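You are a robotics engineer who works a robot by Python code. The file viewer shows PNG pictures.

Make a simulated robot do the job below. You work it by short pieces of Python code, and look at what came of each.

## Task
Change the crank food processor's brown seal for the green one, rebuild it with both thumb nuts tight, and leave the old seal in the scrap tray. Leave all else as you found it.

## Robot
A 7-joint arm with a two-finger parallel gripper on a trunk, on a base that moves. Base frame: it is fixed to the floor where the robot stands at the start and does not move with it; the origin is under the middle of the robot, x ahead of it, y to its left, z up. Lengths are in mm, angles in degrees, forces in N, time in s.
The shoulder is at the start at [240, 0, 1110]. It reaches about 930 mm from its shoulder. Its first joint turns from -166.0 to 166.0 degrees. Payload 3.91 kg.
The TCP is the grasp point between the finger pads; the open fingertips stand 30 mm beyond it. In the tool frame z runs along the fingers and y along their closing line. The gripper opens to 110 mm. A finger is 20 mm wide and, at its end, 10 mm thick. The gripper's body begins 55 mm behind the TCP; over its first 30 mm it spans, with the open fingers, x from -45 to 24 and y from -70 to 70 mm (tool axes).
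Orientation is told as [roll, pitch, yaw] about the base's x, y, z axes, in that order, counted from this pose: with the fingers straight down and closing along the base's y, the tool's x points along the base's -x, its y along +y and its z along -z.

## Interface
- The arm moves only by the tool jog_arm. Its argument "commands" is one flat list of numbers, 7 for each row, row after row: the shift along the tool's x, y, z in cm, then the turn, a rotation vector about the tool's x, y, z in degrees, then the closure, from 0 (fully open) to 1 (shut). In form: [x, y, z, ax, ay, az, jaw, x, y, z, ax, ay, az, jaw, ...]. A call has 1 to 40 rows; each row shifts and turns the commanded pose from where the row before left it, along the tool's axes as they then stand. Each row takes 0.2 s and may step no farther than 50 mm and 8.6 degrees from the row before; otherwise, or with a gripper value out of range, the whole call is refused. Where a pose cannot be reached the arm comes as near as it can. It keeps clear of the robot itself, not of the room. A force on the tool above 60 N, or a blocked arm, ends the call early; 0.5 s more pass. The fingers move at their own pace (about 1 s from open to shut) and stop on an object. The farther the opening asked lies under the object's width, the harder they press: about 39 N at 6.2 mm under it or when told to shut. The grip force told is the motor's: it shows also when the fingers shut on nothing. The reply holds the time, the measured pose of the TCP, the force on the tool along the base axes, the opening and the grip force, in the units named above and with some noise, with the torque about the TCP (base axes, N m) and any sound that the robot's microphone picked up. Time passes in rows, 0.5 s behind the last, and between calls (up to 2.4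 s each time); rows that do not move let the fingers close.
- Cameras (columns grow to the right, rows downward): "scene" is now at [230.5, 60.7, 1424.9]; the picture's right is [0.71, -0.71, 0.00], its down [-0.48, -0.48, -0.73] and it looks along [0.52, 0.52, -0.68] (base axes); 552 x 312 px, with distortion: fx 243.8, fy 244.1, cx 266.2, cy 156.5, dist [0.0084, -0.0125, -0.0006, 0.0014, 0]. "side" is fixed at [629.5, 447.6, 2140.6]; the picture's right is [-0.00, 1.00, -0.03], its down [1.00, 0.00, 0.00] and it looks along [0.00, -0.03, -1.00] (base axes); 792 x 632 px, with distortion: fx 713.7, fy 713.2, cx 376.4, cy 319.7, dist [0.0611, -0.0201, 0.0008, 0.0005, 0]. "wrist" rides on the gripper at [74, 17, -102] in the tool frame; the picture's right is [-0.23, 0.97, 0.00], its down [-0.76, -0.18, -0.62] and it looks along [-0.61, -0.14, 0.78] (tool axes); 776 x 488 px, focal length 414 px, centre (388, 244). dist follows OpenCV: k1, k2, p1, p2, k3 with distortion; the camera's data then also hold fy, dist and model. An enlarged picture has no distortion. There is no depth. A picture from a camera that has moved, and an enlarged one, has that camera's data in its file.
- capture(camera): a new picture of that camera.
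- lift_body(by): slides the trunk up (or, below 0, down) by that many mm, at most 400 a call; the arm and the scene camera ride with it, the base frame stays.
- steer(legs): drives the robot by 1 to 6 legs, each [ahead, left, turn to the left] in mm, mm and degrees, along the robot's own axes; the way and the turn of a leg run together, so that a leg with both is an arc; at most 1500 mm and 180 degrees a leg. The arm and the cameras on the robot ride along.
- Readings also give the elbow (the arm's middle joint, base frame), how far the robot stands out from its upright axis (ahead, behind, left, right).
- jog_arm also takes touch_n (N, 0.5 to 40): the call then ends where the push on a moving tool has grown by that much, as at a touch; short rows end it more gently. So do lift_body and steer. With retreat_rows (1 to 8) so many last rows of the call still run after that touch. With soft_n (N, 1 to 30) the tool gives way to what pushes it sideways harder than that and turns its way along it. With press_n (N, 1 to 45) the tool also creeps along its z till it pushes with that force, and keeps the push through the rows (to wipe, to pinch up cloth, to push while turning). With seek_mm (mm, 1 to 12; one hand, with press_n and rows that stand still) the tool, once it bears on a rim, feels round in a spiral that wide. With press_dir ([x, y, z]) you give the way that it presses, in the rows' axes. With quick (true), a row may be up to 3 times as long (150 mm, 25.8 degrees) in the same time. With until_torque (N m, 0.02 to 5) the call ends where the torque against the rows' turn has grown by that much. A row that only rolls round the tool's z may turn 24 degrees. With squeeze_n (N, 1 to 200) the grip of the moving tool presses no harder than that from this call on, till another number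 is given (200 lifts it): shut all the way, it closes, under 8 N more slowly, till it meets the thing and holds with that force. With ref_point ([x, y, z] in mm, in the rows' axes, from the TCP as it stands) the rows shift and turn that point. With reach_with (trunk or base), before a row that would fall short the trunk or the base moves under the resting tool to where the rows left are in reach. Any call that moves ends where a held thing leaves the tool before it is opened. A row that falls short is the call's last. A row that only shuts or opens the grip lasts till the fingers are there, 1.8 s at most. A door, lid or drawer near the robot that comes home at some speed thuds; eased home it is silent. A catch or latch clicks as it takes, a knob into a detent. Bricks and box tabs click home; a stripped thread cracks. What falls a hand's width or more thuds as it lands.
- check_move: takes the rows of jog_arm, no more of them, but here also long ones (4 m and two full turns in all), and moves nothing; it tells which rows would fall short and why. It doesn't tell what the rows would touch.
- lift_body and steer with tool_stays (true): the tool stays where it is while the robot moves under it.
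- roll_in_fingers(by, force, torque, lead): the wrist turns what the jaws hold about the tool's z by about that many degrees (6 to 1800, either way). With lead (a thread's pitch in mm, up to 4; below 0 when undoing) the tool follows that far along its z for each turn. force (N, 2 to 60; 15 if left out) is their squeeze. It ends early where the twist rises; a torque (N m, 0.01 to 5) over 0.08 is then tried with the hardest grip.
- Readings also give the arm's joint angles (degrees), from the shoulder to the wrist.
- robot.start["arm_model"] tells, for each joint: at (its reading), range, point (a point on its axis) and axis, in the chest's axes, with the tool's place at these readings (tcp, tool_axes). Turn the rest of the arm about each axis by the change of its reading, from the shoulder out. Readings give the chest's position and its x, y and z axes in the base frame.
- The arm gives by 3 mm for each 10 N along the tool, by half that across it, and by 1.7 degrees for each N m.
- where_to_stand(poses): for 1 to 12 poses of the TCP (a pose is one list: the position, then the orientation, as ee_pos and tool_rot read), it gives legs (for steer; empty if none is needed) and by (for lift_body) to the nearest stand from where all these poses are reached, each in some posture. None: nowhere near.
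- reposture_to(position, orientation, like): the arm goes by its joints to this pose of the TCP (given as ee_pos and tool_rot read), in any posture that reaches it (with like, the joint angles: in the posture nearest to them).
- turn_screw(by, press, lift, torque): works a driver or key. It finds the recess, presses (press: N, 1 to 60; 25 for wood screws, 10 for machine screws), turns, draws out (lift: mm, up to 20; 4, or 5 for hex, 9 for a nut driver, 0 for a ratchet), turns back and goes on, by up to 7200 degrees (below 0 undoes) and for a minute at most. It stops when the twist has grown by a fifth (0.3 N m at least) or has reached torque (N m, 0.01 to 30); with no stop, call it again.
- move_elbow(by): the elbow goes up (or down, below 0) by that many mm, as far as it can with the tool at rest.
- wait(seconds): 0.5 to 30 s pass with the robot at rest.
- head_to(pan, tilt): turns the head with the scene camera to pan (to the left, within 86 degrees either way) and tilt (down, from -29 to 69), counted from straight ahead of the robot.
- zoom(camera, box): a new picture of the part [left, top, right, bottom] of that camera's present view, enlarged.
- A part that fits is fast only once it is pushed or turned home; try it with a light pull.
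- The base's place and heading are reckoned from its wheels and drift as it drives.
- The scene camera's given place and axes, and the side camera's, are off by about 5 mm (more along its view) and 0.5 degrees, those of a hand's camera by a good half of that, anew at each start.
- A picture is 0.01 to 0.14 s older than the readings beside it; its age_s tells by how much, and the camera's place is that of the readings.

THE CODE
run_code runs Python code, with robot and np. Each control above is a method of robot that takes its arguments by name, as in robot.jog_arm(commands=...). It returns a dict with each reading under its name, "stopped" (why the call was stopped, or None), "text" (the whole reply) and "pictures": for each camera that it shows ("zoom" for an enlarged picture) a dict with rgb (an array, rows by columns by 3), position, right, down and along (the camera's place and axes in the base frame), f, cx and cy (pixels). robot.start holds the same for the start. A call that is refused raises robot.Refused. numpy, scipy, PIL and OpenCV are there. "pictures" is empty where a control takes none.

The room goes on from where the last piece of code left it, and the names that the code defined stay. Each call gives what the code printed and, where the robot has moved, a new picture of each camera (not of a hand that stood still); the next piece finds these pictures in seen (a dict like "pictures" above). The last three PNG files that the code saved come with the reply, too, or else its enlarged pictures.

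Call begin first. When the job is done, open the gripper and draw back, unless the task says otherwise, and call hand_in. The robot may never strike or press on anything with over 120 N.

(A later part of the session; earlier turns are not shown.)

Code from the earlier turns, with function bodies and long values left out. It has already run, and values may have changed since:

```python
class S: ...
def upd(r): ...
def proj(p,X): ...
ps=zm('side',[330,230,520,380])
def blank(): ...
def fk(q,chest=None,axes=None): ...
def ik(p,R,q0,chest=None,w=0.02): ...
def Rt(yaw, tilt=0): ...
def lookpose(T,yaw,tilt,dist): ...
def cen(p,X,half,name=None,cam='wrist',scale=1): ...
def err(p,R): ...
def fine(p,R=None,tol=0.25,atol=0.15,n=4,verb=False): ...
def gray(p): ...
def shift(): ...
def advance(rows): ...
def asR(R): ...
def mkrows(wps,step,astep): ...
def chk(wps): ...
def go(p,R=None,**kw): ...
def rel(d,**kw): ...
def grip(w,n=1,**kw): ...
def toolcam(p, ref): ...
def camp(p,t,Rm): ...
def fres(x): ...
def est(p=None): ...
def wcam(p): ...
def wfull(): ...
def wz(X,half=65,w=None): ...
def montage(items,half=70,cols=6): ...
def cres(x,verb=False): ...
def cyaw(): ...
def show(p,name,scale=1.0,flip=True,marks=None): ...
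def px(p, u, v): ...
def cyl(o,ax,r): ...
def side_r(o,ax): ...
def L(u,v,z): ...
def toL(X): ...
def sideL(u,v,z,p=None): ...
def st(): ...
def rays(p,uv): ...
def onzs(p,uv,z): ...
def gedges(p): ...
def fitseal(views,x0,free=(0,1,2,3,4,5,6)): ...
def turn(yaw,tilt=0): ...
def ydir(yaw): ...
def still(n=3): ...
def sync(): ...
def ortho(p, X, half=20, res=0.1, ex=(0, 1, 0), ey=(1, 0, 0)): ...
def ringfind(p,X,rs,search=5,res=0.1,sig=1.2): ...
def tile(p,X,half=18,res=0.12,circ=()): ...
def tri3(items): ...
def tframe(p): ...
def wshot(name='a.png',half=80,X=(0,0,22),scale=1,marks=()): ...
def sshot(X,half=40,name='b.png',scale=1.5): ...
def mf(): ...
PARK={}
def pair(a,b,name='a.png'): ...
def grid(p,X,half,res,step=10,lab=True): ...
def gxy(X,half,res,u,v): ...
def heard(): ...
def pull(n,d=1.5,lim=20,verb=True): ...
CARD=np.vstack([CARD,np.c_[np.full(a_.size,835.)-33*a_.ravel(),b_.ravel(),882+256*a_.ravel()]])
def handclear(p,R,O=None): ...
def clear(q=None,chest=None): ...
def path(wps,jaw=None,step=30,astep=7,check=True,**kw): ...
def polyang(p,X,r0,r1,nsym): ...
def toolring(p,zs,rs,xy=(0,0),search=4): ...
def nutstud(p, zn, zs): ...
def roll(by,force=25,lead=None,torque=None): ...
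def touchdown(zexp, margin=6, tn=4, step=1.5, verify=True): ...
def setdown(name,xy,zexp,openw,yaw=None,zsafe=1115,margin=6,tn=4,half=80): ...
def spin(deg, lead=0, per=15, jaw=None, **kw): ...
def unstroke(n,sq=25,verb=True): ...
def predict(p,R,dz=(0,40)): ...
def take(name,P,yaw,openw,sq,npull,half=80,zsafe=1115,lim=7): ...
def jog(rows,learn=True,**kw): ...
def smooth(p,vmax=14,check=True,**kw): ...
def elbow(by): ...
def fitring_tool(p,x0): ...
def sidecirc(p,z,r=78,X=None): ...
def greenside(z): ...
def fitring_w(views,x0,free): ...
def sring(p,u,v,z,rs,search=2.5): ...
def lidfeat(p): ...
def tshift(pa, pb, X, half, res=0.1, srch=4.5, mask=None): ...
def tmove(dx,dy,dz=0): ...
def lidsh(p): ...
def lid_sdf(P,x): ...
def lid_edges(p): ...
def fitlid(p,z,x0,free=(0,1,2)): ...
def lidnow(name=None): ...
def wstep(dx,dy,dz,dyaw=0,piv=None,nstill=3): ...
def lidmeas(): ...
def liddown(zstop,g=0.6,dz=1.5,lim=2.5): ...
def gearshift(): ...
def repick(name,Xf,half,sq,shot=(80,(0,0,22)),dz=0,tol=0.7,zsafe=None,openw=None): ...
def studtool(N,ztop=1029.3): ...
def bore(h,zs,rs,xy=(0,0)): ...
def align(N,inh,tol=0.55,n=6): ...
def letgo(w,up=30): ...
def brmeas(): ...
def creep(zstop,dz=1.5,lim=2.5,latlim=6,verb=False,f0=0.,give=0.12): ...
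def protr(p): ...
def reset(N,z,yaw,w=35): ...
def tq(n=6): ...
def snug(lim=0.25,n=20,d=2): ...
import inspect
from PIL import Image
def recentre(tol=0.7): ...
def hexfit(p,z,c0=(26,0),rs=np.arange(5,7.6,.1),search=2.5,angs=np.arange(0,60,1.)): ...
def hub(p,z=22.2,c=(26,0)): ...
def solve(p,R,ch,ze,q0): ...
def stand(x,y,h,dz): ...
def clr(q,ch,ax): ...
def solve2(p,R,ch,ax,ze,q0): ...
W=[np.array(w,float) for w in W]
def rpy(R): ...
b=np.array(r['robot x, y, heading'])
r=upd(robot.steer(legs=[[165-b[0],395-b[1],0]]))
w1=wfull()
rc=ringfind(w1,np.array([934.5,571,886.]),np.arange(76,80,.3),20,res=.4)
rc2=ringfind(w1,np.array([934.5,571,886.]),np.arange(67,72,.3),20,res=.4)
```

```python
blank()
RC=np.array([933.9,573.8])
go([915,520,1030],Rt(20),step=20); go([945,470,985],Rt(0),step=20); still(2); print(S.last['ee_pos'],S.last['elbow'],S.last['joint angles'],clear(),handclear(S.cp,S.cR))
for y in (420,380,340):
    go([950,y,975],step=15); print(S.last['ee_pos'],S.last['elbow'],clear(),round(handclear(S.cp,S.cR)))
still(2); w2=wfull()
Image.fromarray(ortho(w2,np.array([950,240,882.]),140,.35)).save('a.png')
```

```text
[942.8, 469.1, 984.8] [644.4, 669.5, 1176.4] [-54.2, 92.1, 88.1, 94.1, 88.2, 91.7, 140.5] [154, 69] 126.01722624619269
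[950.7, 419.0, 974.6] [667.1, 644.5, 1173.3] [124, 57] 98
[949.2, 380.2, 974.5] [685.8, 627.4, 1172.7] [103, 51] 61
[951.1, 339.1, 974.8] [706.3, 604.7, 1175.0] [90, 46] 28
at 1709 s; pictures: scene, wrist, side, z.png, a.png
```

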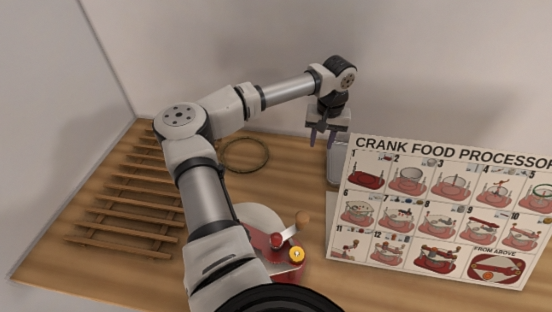

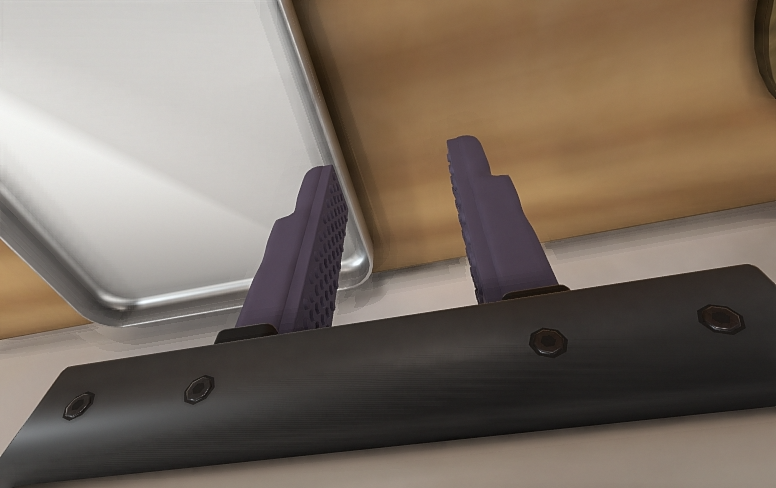

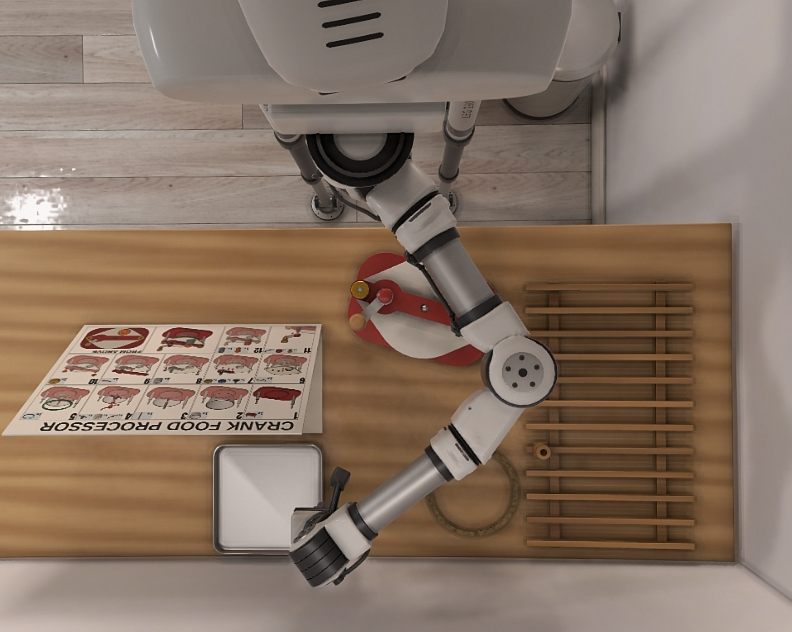

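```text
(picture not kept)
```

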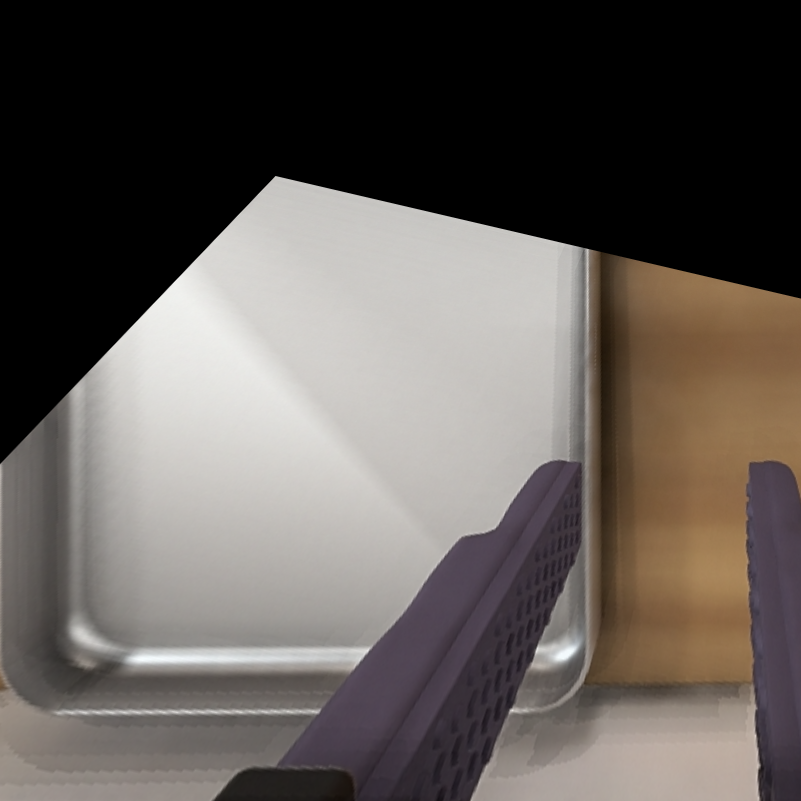

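```python
blank()
go([945,470,985],step=20); yw=55; G=RC+74*Rt(yw)[:2,1]; print(G)
go([900,570,1000],Rt(30),step=20); go([G[0],G[1],990],Rt(yw),step=20); grip(26); go([G[0],G[1],945],step=12); still(3); print(S.last['ee_pos'],S.last['elbow'],clear())
a=wshot('a.png',150,(0,0,58)); q=tframe(a)
Image.fromarray(ortho(q,np.array([0,0,57.]),30,.08)).save('b.png'); show(PARK['old']['held'],'c.png')
```

```text
[873.28 616.24]
[873.1, 616.0, 945.8] [532.4, 735.8, 1165.8] [254, 110]
Traceback (most recent call last):
  File "code137", line 5, in <module>
    Image.fromarray(ortho(q,np.array([0,0,57.]),30,.08)).save('b.png'); show(PARK['old']['held'],'c.png')
                                                                             ~~~~~~~~~~~^^^^^^^^
KeyError: 'held'
at 1716 s; pictures: scene, wrist, side, z.png, a.png, b.png
```

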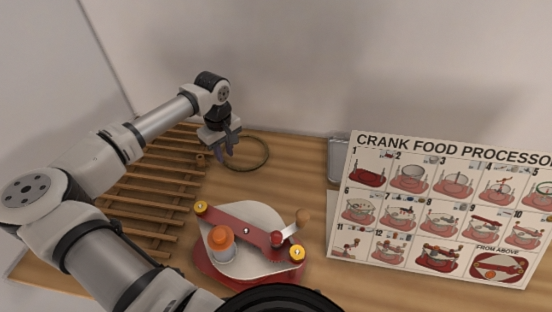

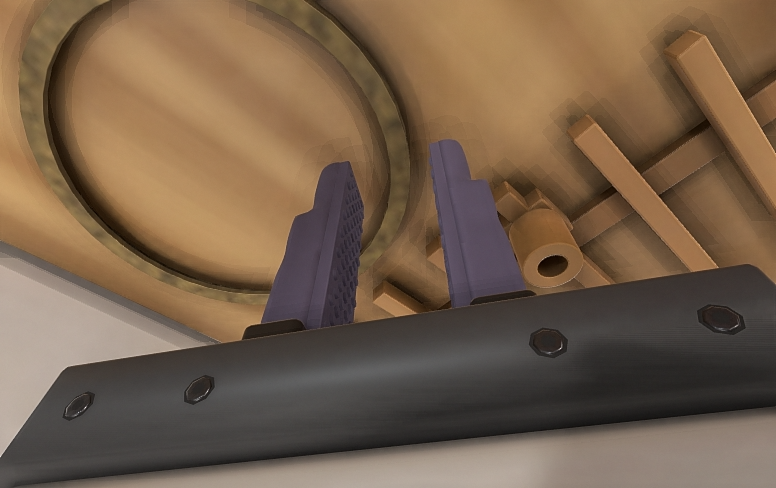

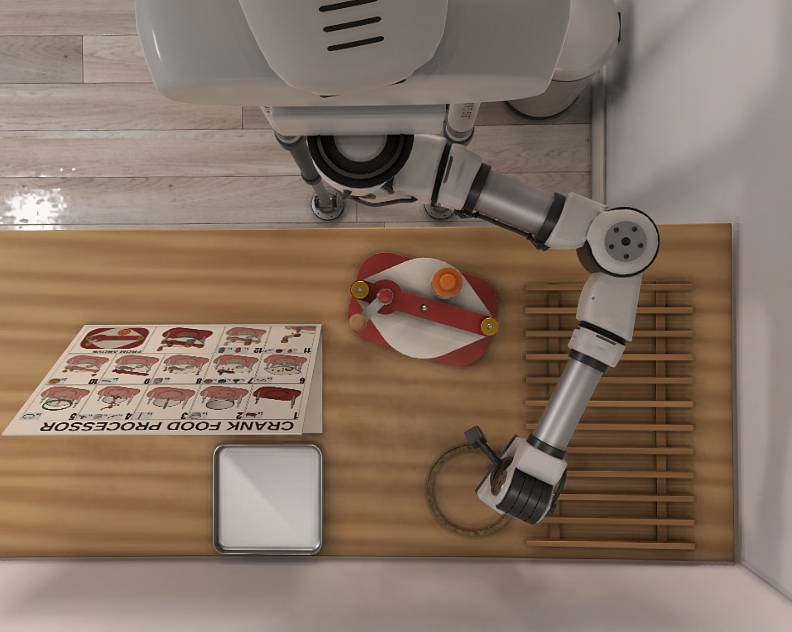

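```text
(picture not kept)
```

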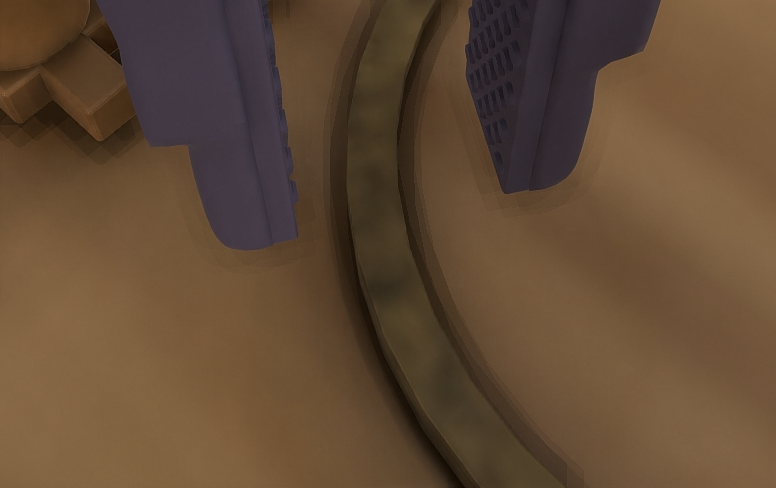

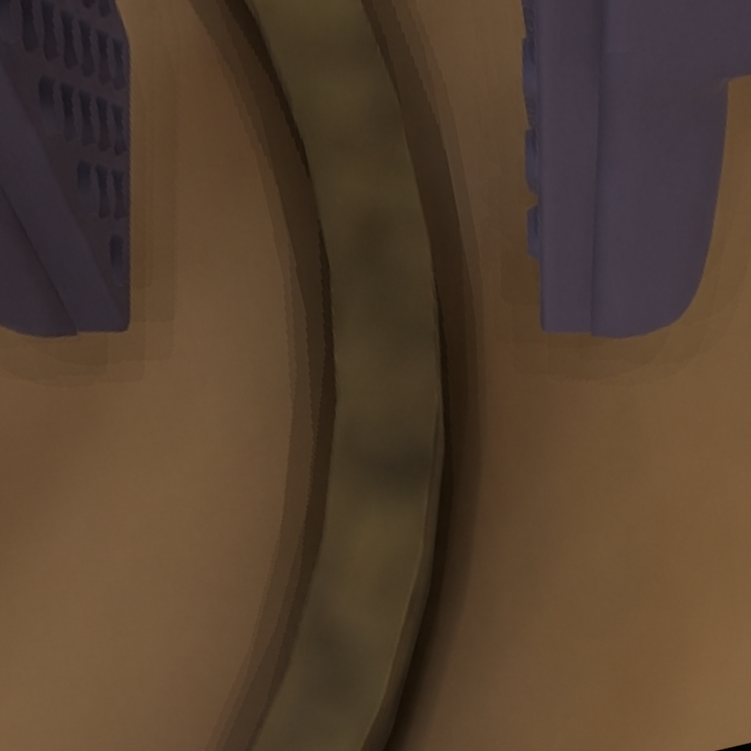

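```python
blank()
tmove(0,0.8); go([S.cp[0],S.cp[1],922],step=8); go([S.cp[0],S.cp[1],913.5],step=3,touch_n=6); still(2); print(S.ok,S.last['ee_pos'],mf())
grip(0,1,squeeze_n=18); still(); print(S.last['grip_width'],S.last['ee_pos'],mf()); zgo=S.last['ee_pos'][2]
rel([0,0,12],step=4); rel([0,0,42],step=10); still(3); print(S.last['grip_width'],S.last['ee_pos'],mf(),heard())
w3=wfull(); q=tframe(w3)
for zz_ in (26,30,34): print(zz_,ringfind(q,np.array([0,-74,zz_]),np.arange(68,72,.3),8,res=.3))
z=robot.zoom(camera='scene',box=[190,110,290,185])['pictures']['zoom']; Image.fromarray(z['rgb']).save('a.png')
```

```text
True [873.8, 616.3, 913.8] [0.15 0.23 0.04]
8.5 [873.9, 616.4, 913.8] [0.19 0.29 0.15]
8.5 [873.1, 616.9, 968.8] [ 0.11  0.13 -0.64] []
26 (array([  1.2, -72.2,  26. ]), 68.0, 0.5467142368803587)
30 (array([  0.3, -74.3,  30. ]), 68.89999999999999, 0.5699798404209353)
34 (array([ -1.8, -77.3,  34. ]), 70.99999999999997, 0.5708638409176594)
at 1725 s; pictures: scene, wrist, side, z.png, a.png
```

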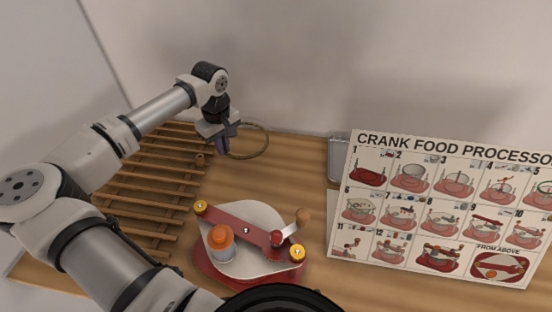

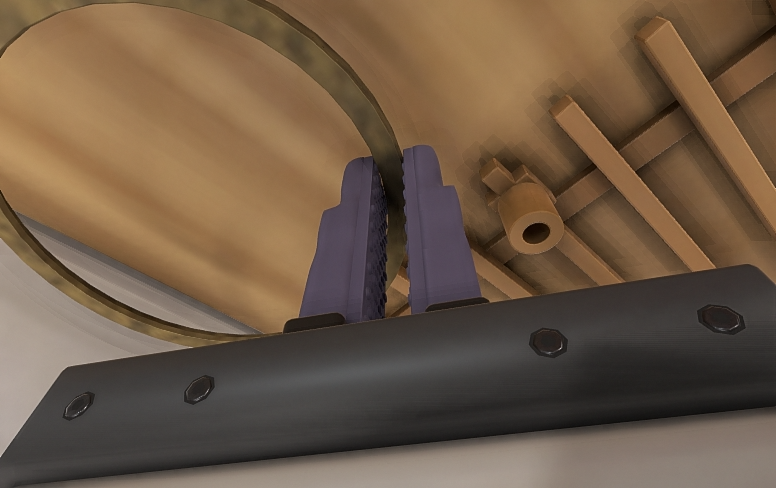

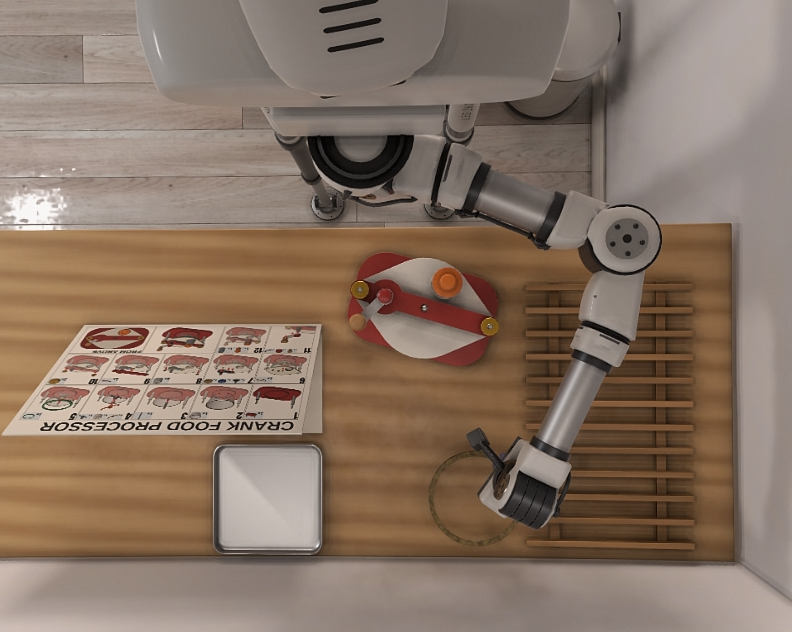

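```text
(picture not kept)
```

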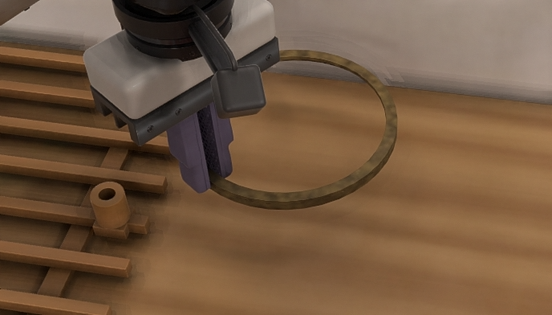

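```python
blank()
def ringto(c,z,yaw,**kw):
    R=Rt(yaw); return go(np.r_[np.array(c)+74*R[:2,1],z],R,**kw)
ringto((934,530),968,30,step=15); ringto((942,470),965,0,step=15); print(S.last['ee_pos'],S.last['grip_width'],clear())
for y in (400,330,280,245,214):
    ringto((948,y),955 if y<400 else 962,0,step=12); print(S.last['ee_pos'],S.last['elbow'],clear(),round(handclear(S.cp,S.cR)),S.last['ft_force'],S.last['grip_width'])
    if not S.ok or clear()[1]<25: break
still(3); w4=wfull()
Image.fromarray(ortho(w4,np.array([950,240,882.]),140,.35)).save('a.png')
z=robot.zoom(camera='side',box=[190,410,400,577])['pictures']['zoom']; Image.fromarray(z['rgb']).save('b.png')
```

```text
[940.1, 543.1, 964.5] 8.5 [211, 75]
[949.5, 473.9, 961.9] [644.2, 670.1, 1172.1] [159, 60] 130 [0.6, 0.5, -0.2] 8.5
[948.4, 403.6, 956.0] [673.9, 638.6, 1168.8] [113, 47] 83 [-0.2, 0.5, -0.9] 8.5
[949.7, 354.0, 956.1] [696.6, 614.0, 1169.1] [91, 40] 36 [0.5, -0.2, -0.4] 8.5
[949.8, 319.3, 954.5] [711.5, 593.5, 1169.7] [77, 36] 19 [-0.8, 0.7, 0.3] 8.5
[947.7, 287.7, 955.1] [723.6, 568.8, 1165.4] [63, 35] 18 [0.3, 0.5, 0.0] 8.5
at 1735 s; pictures: scene, wrist, side, z.png, a.png, b.png
```

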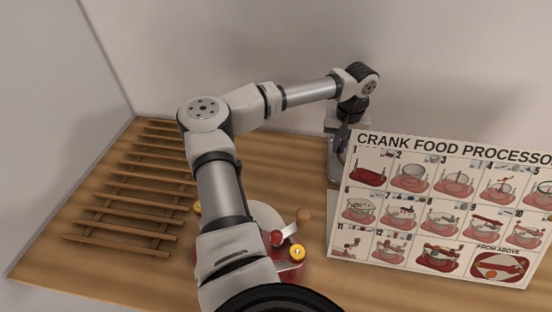

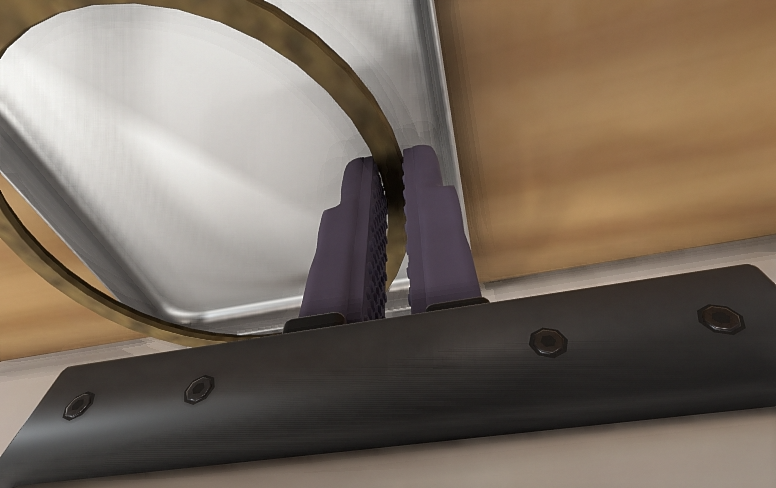

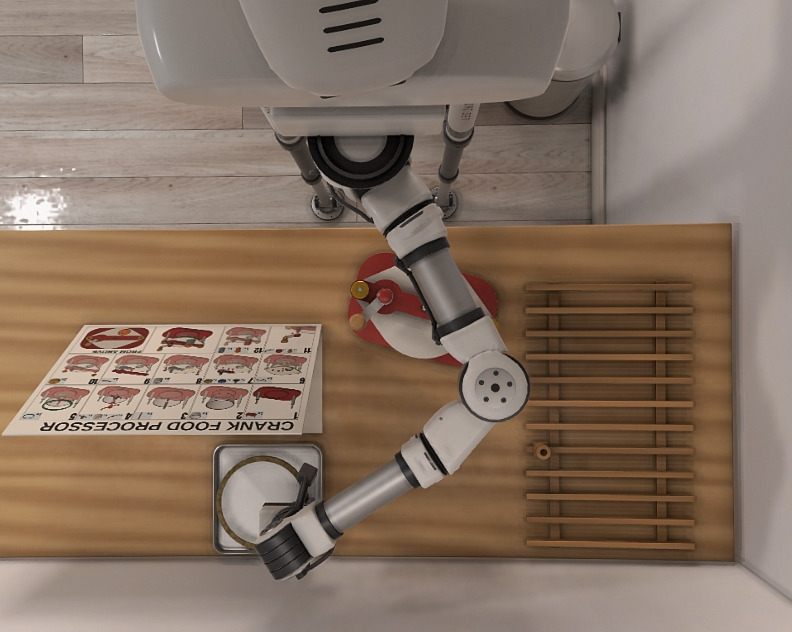

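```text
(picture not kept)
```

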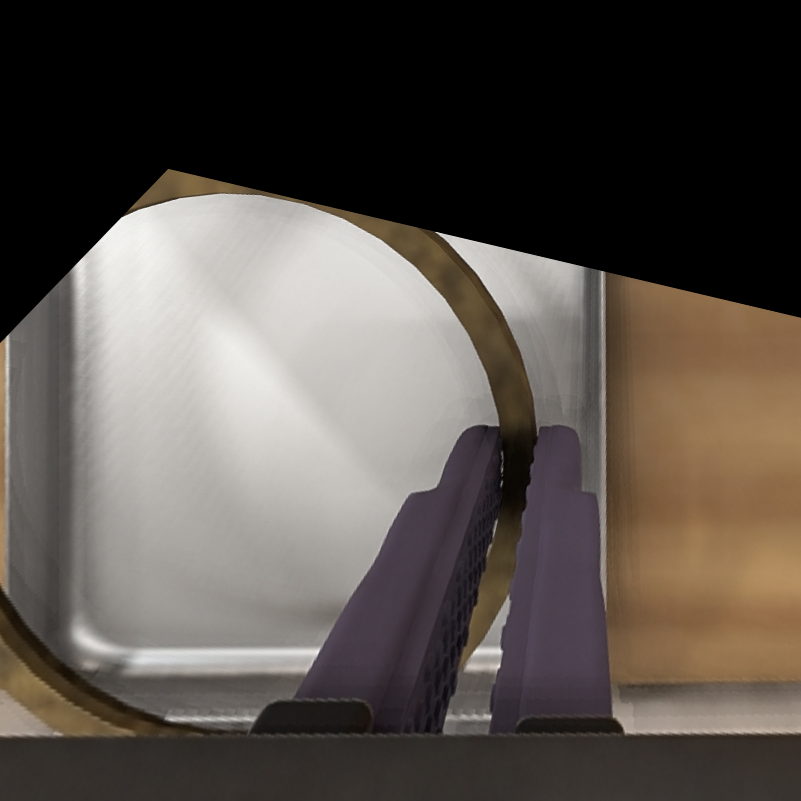

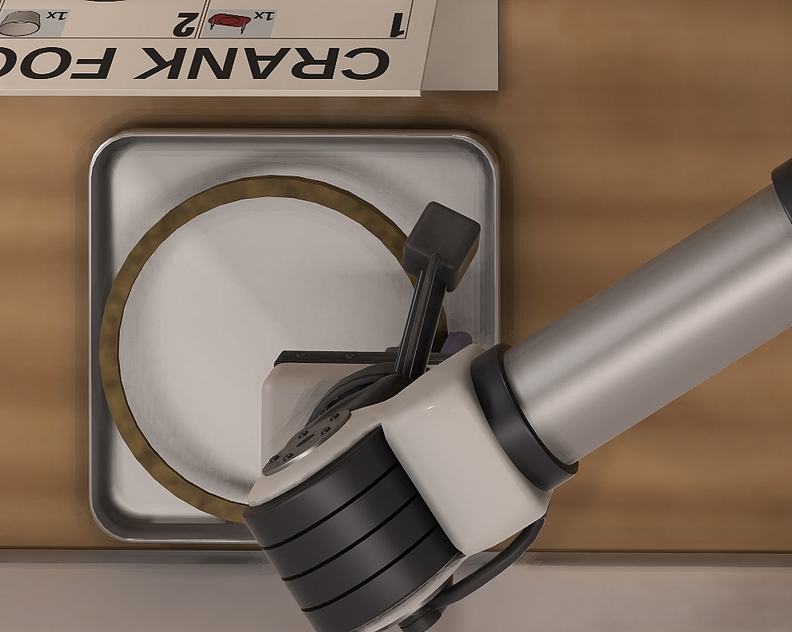

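```python
blank()
elbow(45); go([947.5,288.5,935],Rt(0),step=5,touch_n=5); print(S.ok,S.last['ee_pos'],clear())
go([947.5,288.5,923],step=3,touch_n=5); still(3); print(S.ok,S.last['ee_pos'],clear(),mf())
b=creep(911,dz=1.2,lim=1.6,verb=True,f0=-0.3)
z=robot.zoom(camera='side',box=[190,410,400,577])['pictures']['zoom']; Image.fromarray(z['rgb']).save('b.png'); print(clear())
```

```text
elbow [720.4, 564.8, 1207.5] [947.8, 287.8, 955.0] None [65, 57]
True [947.7, 289.9, 933.8] [62, 52]
Traceback (most recent call last):
  File "code140", line 3, in <module>
    go([947.5,288.5,923],step=3,touch_n=5); still(3); print(S.ok,S.last['ee_pos'],clear(),mf())
    ~~^^^^^^^^^^^^^^^^^^^^^^^^^^^^^^^^^^^^
  File "code15", line 31, in go
    def go(p,R=None,**kw): return path([(p,R)],**kw)
                                  ~~~~^^^^^^^^^^^^^^
  File "code38", line 23, in path
    if m<15: raise RuntimeError('hand near card %.0f'%m)
             ^^^^^^^^^^^^^^^^^^^^^^^^^^^^^^^^^^^^^^^^^^^
RuntimeError: hand near card 14
at 1737 s; pictures: scene, wrist, side, z.png
```

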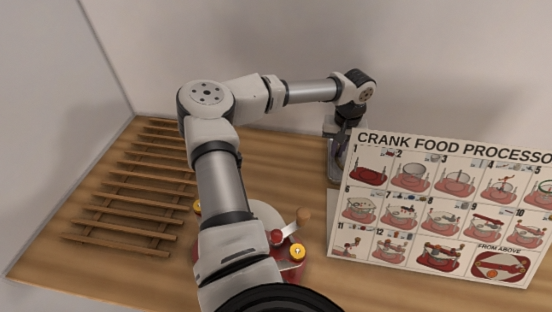

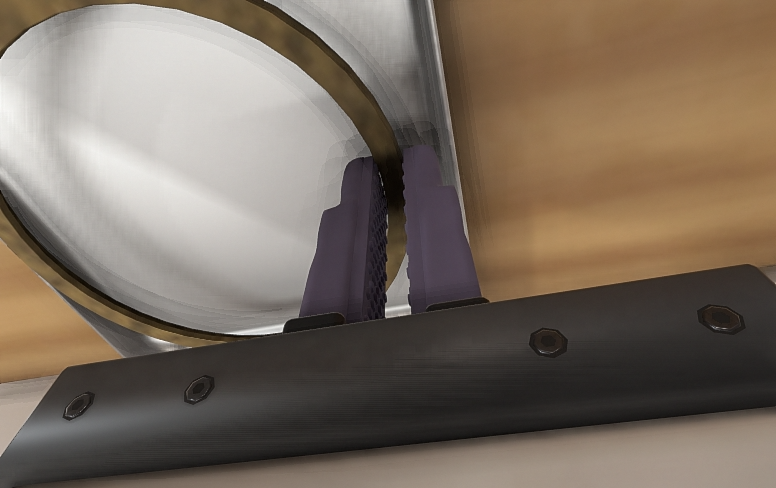

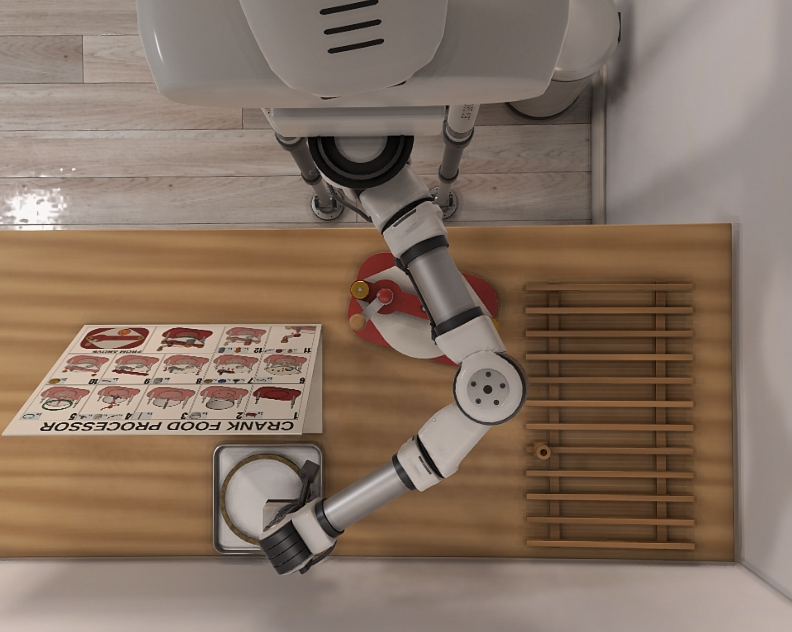

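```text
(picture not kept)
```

```python
blank()
Q=(CARD-np.array([947.5,288.5,914]))@Rt(0); l,h=np.array([55,-10,-150]),np.array([115,45,-85]); d=np.linalg.norm(np.maximum(np.maximum(l-Q,Q-h),0),axis=1); print(d.min(),CARD[d.argmin()])
if d.min()>10:
    b=creep(924,dz=3,lim=1.6,latlim=2.5,verb=True,f0=-0.3)
    if not b: b=creep(911,dz=1.2,lim=1.6,latlim=3,verb=True,f0=-0.3)
z=robot.zoom(camera='side',box=[190,410,400,577])['pictures']['zoom']; Image.fromarray(z['rgb']).save('b.png'); print(clear())
```

```text
12.480546777557654 [820.1  283.07 997.61]
    [948.2, 289.5, 931.8] [-0.17 -0.56 -0.34] []
    [946.8, 288.7, 928.2] [ 0.13  0.07 -0.07] []
    [946.7, 289.8, 925.4] [-0.24  0.19 -0.53] []
    [949.0, 289.4, 922.9] [ 0.34 -0.02  0.21] []
    [948.2, 287.6, 920.8] [ 0.19 -0.09 -0.38] []
    [948.2, 288.3, 921.0] [-0.04  0.12 -0.56] []
    [948.8, 288.2, 919.4] [ 0.14 -0.22 -0.26] []
    [948.1, 288.2, 918.5] [0.08 0.01 0.4 ] []
    [947.9, 288.5, 918.5] [ 0.42 -0.08  2.32] []
  bears [947.9, 288.5, 918.5] [ 0.42 -0.08  2.32] [-0.03, 0.0, -0.01]
[60, 53]
at 1745 s; pictures: scene, wrist, side, z.png, b.png
```

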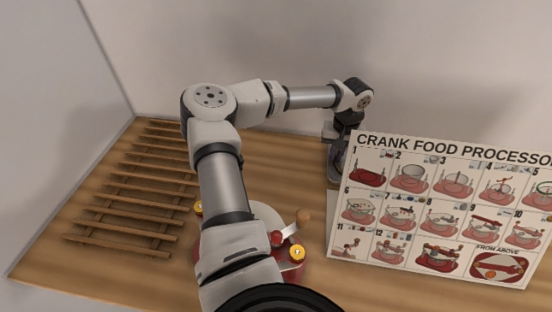

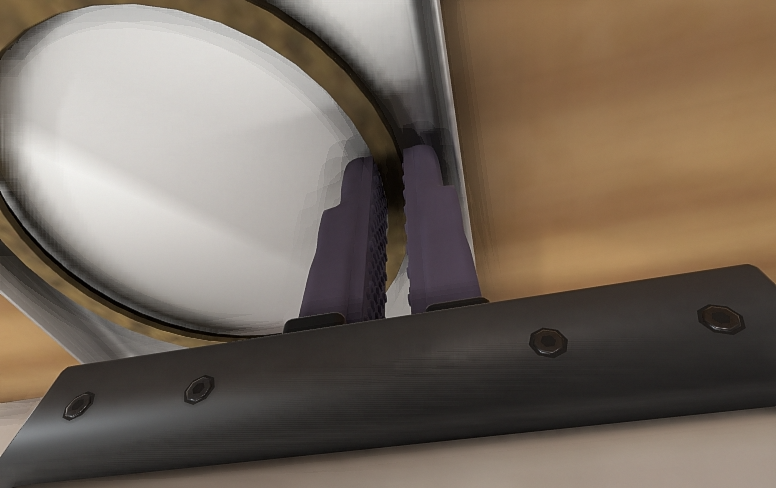

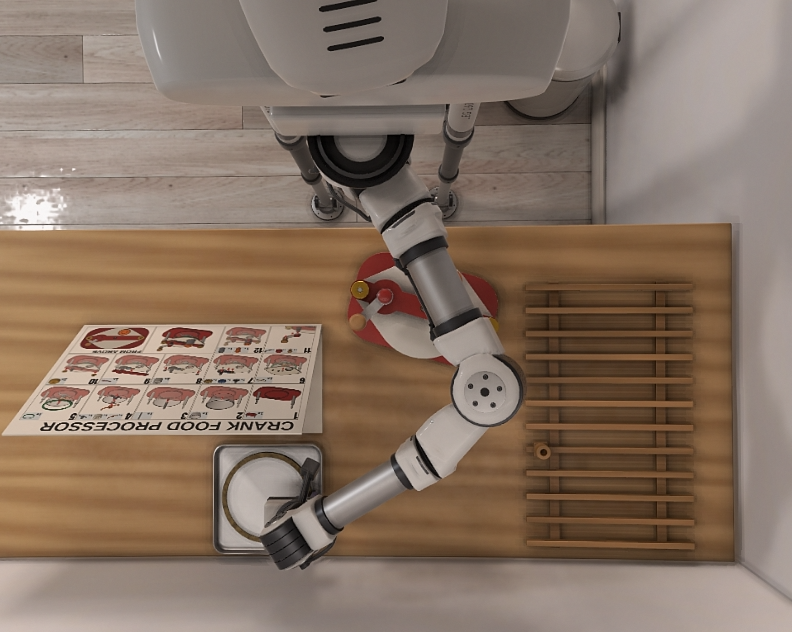

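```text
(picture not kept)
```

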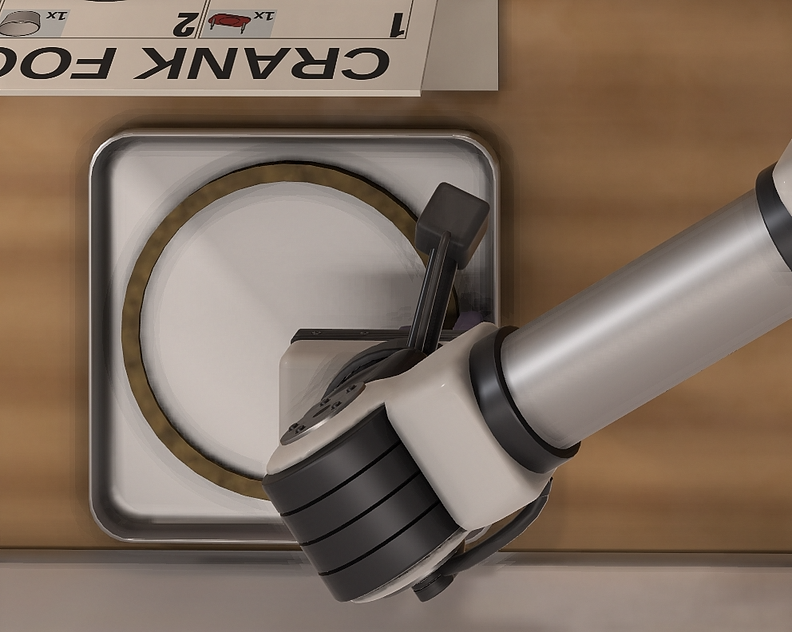

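```python
blank()
wstep(0,0,0.6); grip(14); still(3); print(S.last['grip_width'],mf())
for d in (3,4,6,10,14):
    wstep(0,0,d,nstill=2); print(S.last['ee_pos'],S.last['ft_force'],heard())
go([949,300,960],step=6); go([950,400,965],step=12); print(clear()); go([945,470,985],step=20); print(clear(),heard())
z=robot.zoom(camera='side',box=[190,410,400,577])['pictures']['zoom']; Image.fromarray(z['rgb']).save('b.png')
```

```text
13.6 [-0.06 -0.07  0.32]
[947.1, 287.7, 921.7] [-1.2, -0.2, 0.1] []
[947.2, 288.5, 925.8] [-0.4, 0.5, 0.1] []
[947.3, 288.3, 929.4] [-0.3, 0.5, -0.4] []
[946.8, 288.3, 941.3] [0.1, -0.2, -0.1] []
[947.0, 289.2, 956.0] [0.6, -0.2, 0.5] []
[113, 72]
[157, 87] []
at 1755 s; pictures: scene, wrist, side, z.png, b.png
```

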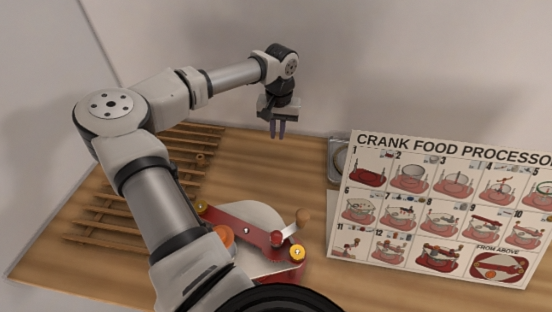

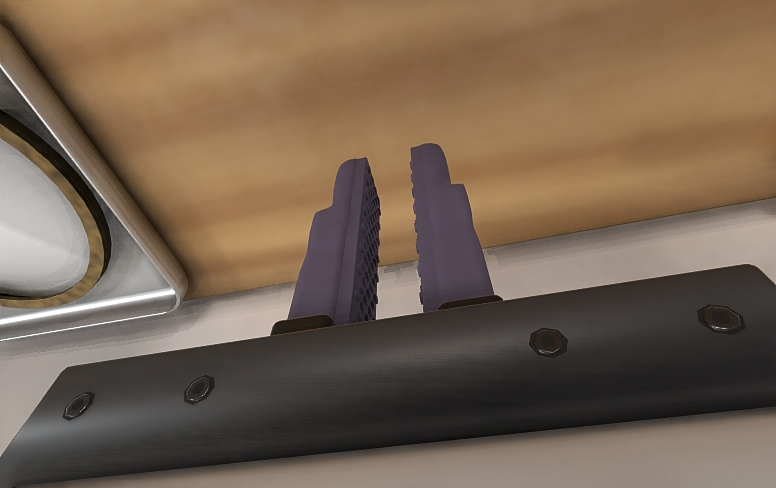

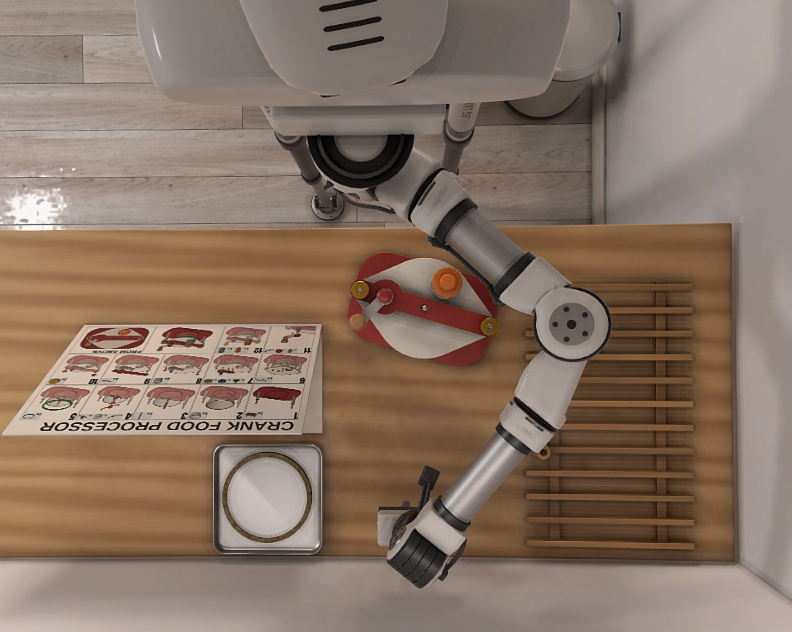

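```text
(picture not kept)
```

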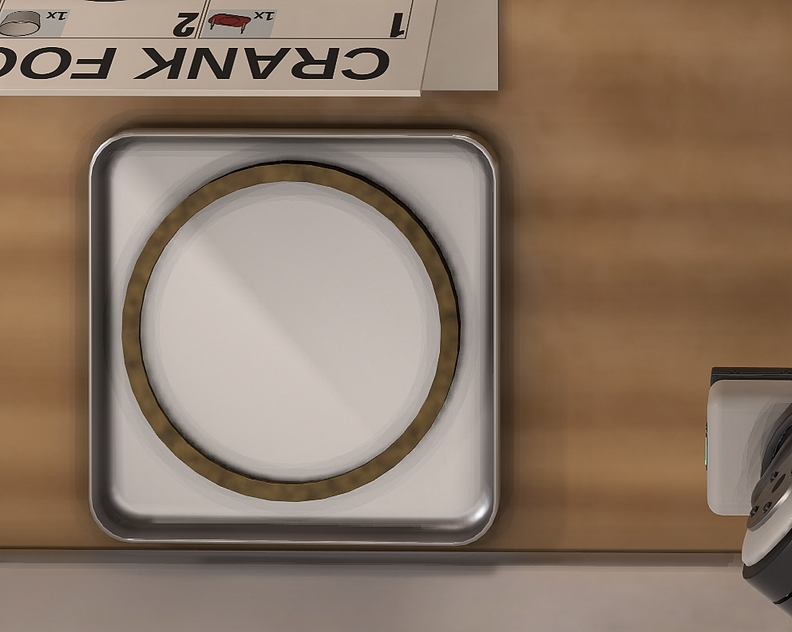

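```python
blank()
go([920,540,1050],Rt(20),step=20); go([860,560,1170],Rt(30),step=25); go([760,540,1180],step=25); grip(110); print(clear(),S.last['elbow'])
r=upd(robot.steer(legs=[[-115,-75,0],[-230,0,0]])); sync(); print(r['stopped'],r['robot x, y, heading'],r['ee_pos'],r['grip_width'],heard())
s1=robot.capture(camera='side')['pictures']['side']['rgb']; s0=robot.start['pictures']['side']['rgb']
Image.fromarray(np.hstack([s0,s1])).save('a.png')
z=robot.zoom(camera='side',box=[330,230,520,380])['pictures']['zoom']; Image.fromarray(np.hstack([ps['rgb'],z['rgb']])).save('b.png')
sc=robot.capture(camera='scene')['pictures']['scene']; u,v=proj(sc,np.array([620,484,975.])); print(u,v)
z=robot.zoom(camera='scene',box=[int(u-60),int(v-42),int(u+60),int(v+42)])['pictures']['zoom']; Image.fromarray(z['rgb']).resize((z['rgb'].shape[1]*2,z['rgb'].shape[0]*2),Image.LANCZOS).save('c.png')
```

```text
[236, 154] [458.1, 725.0, 1303.6]
None [-175.9, 323.1, 0.7] [412.9, 464.9, 1180.4] 109.9 []
251.3191144914493 125.16395181942877
at 1764 s; pictures: scene, wrist, side, a.png, b.png, c.png
```

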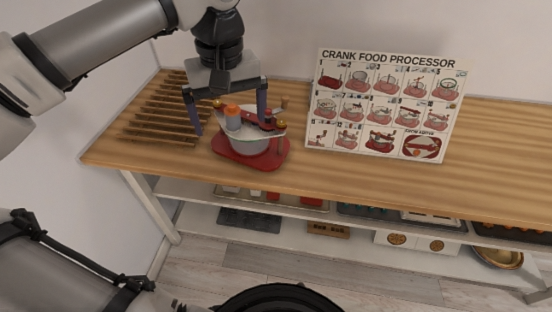

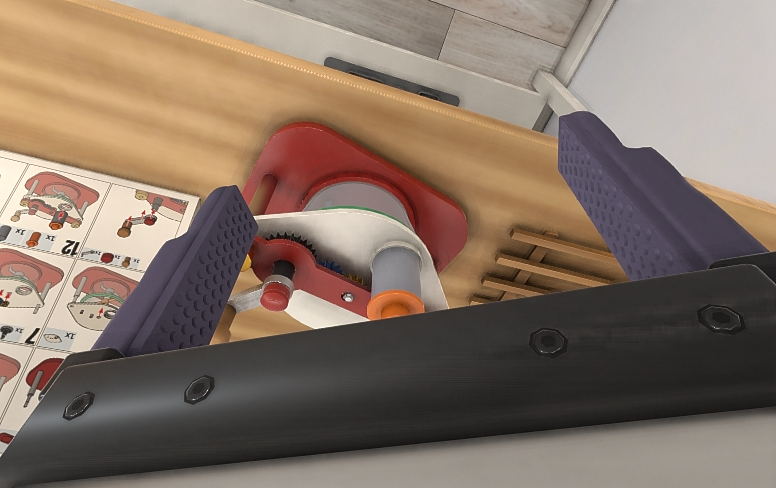

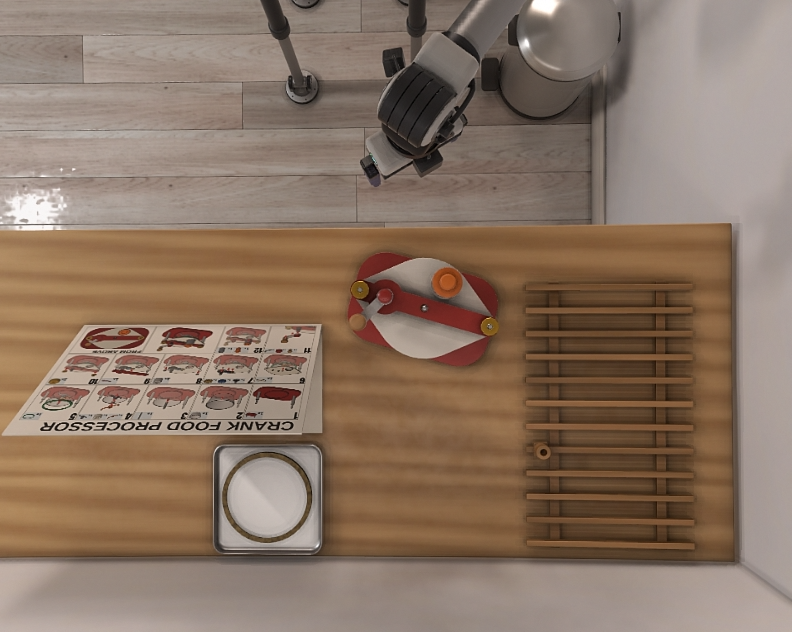

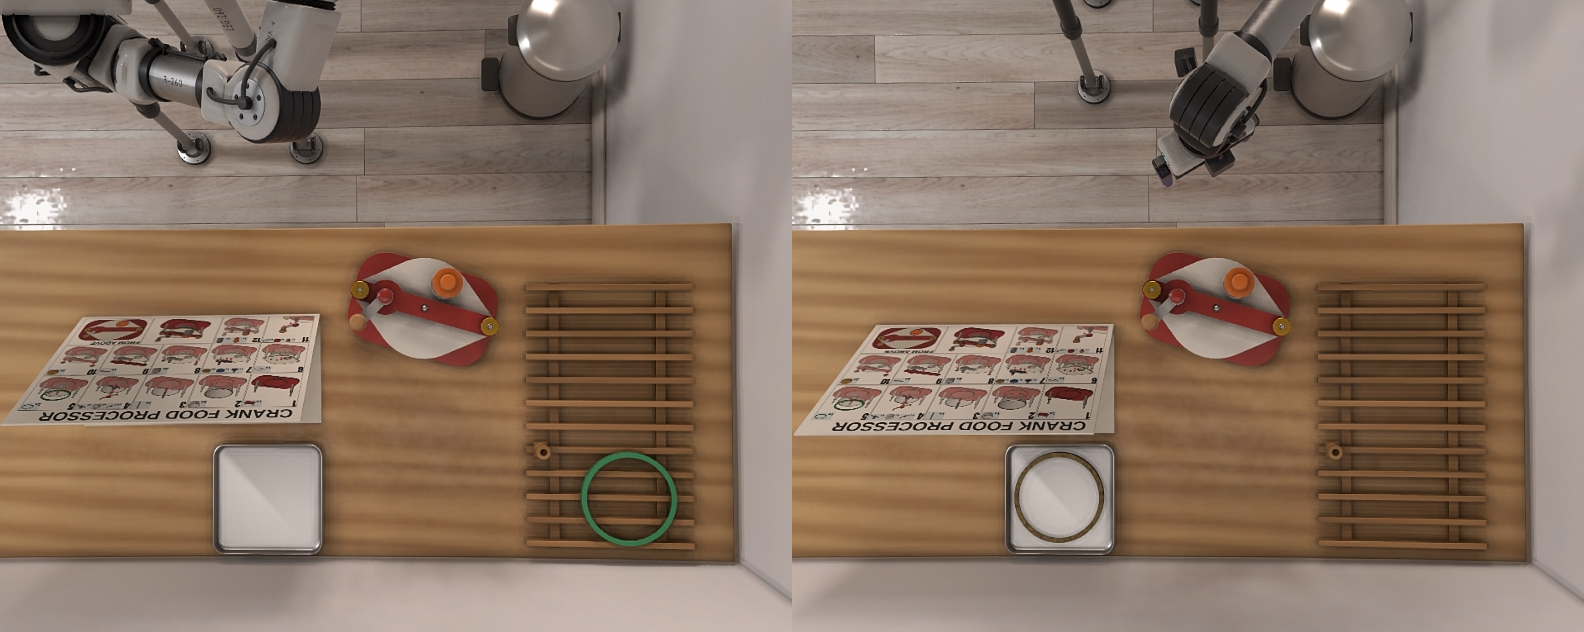

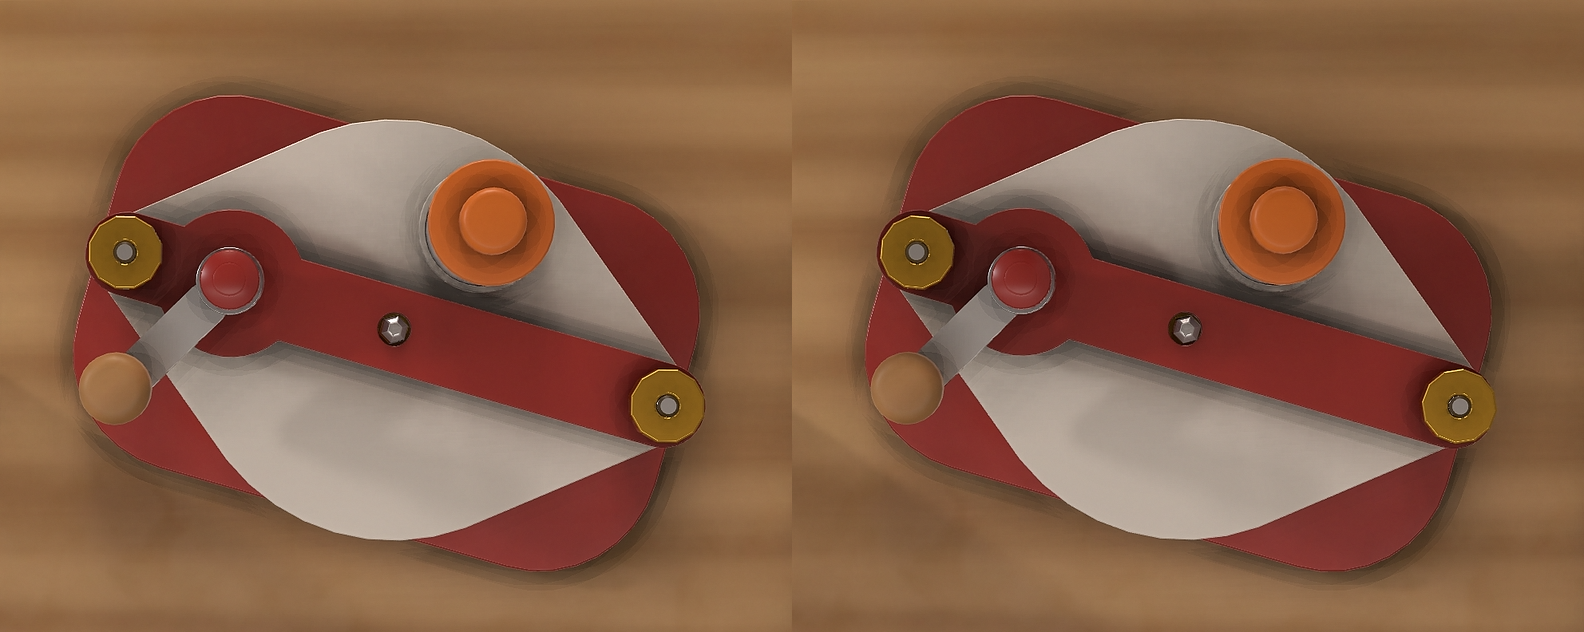

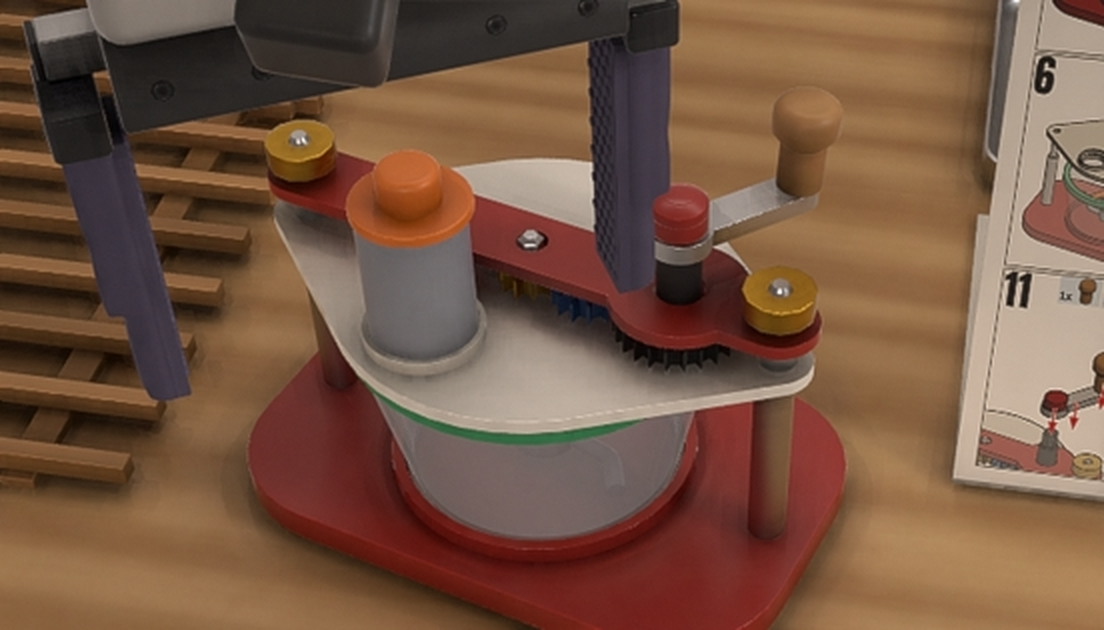

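```python
blank()
go([350,440,1200],step=20); r=upd(robot.wait(seconds=3)); print(r['ee_pos'],r['grip_width'],heard())
```

```text
[352.6, 440.9, 1199.7] 109.9 []
at 1768 s; pictures: scene, wrist, side, z.png
```

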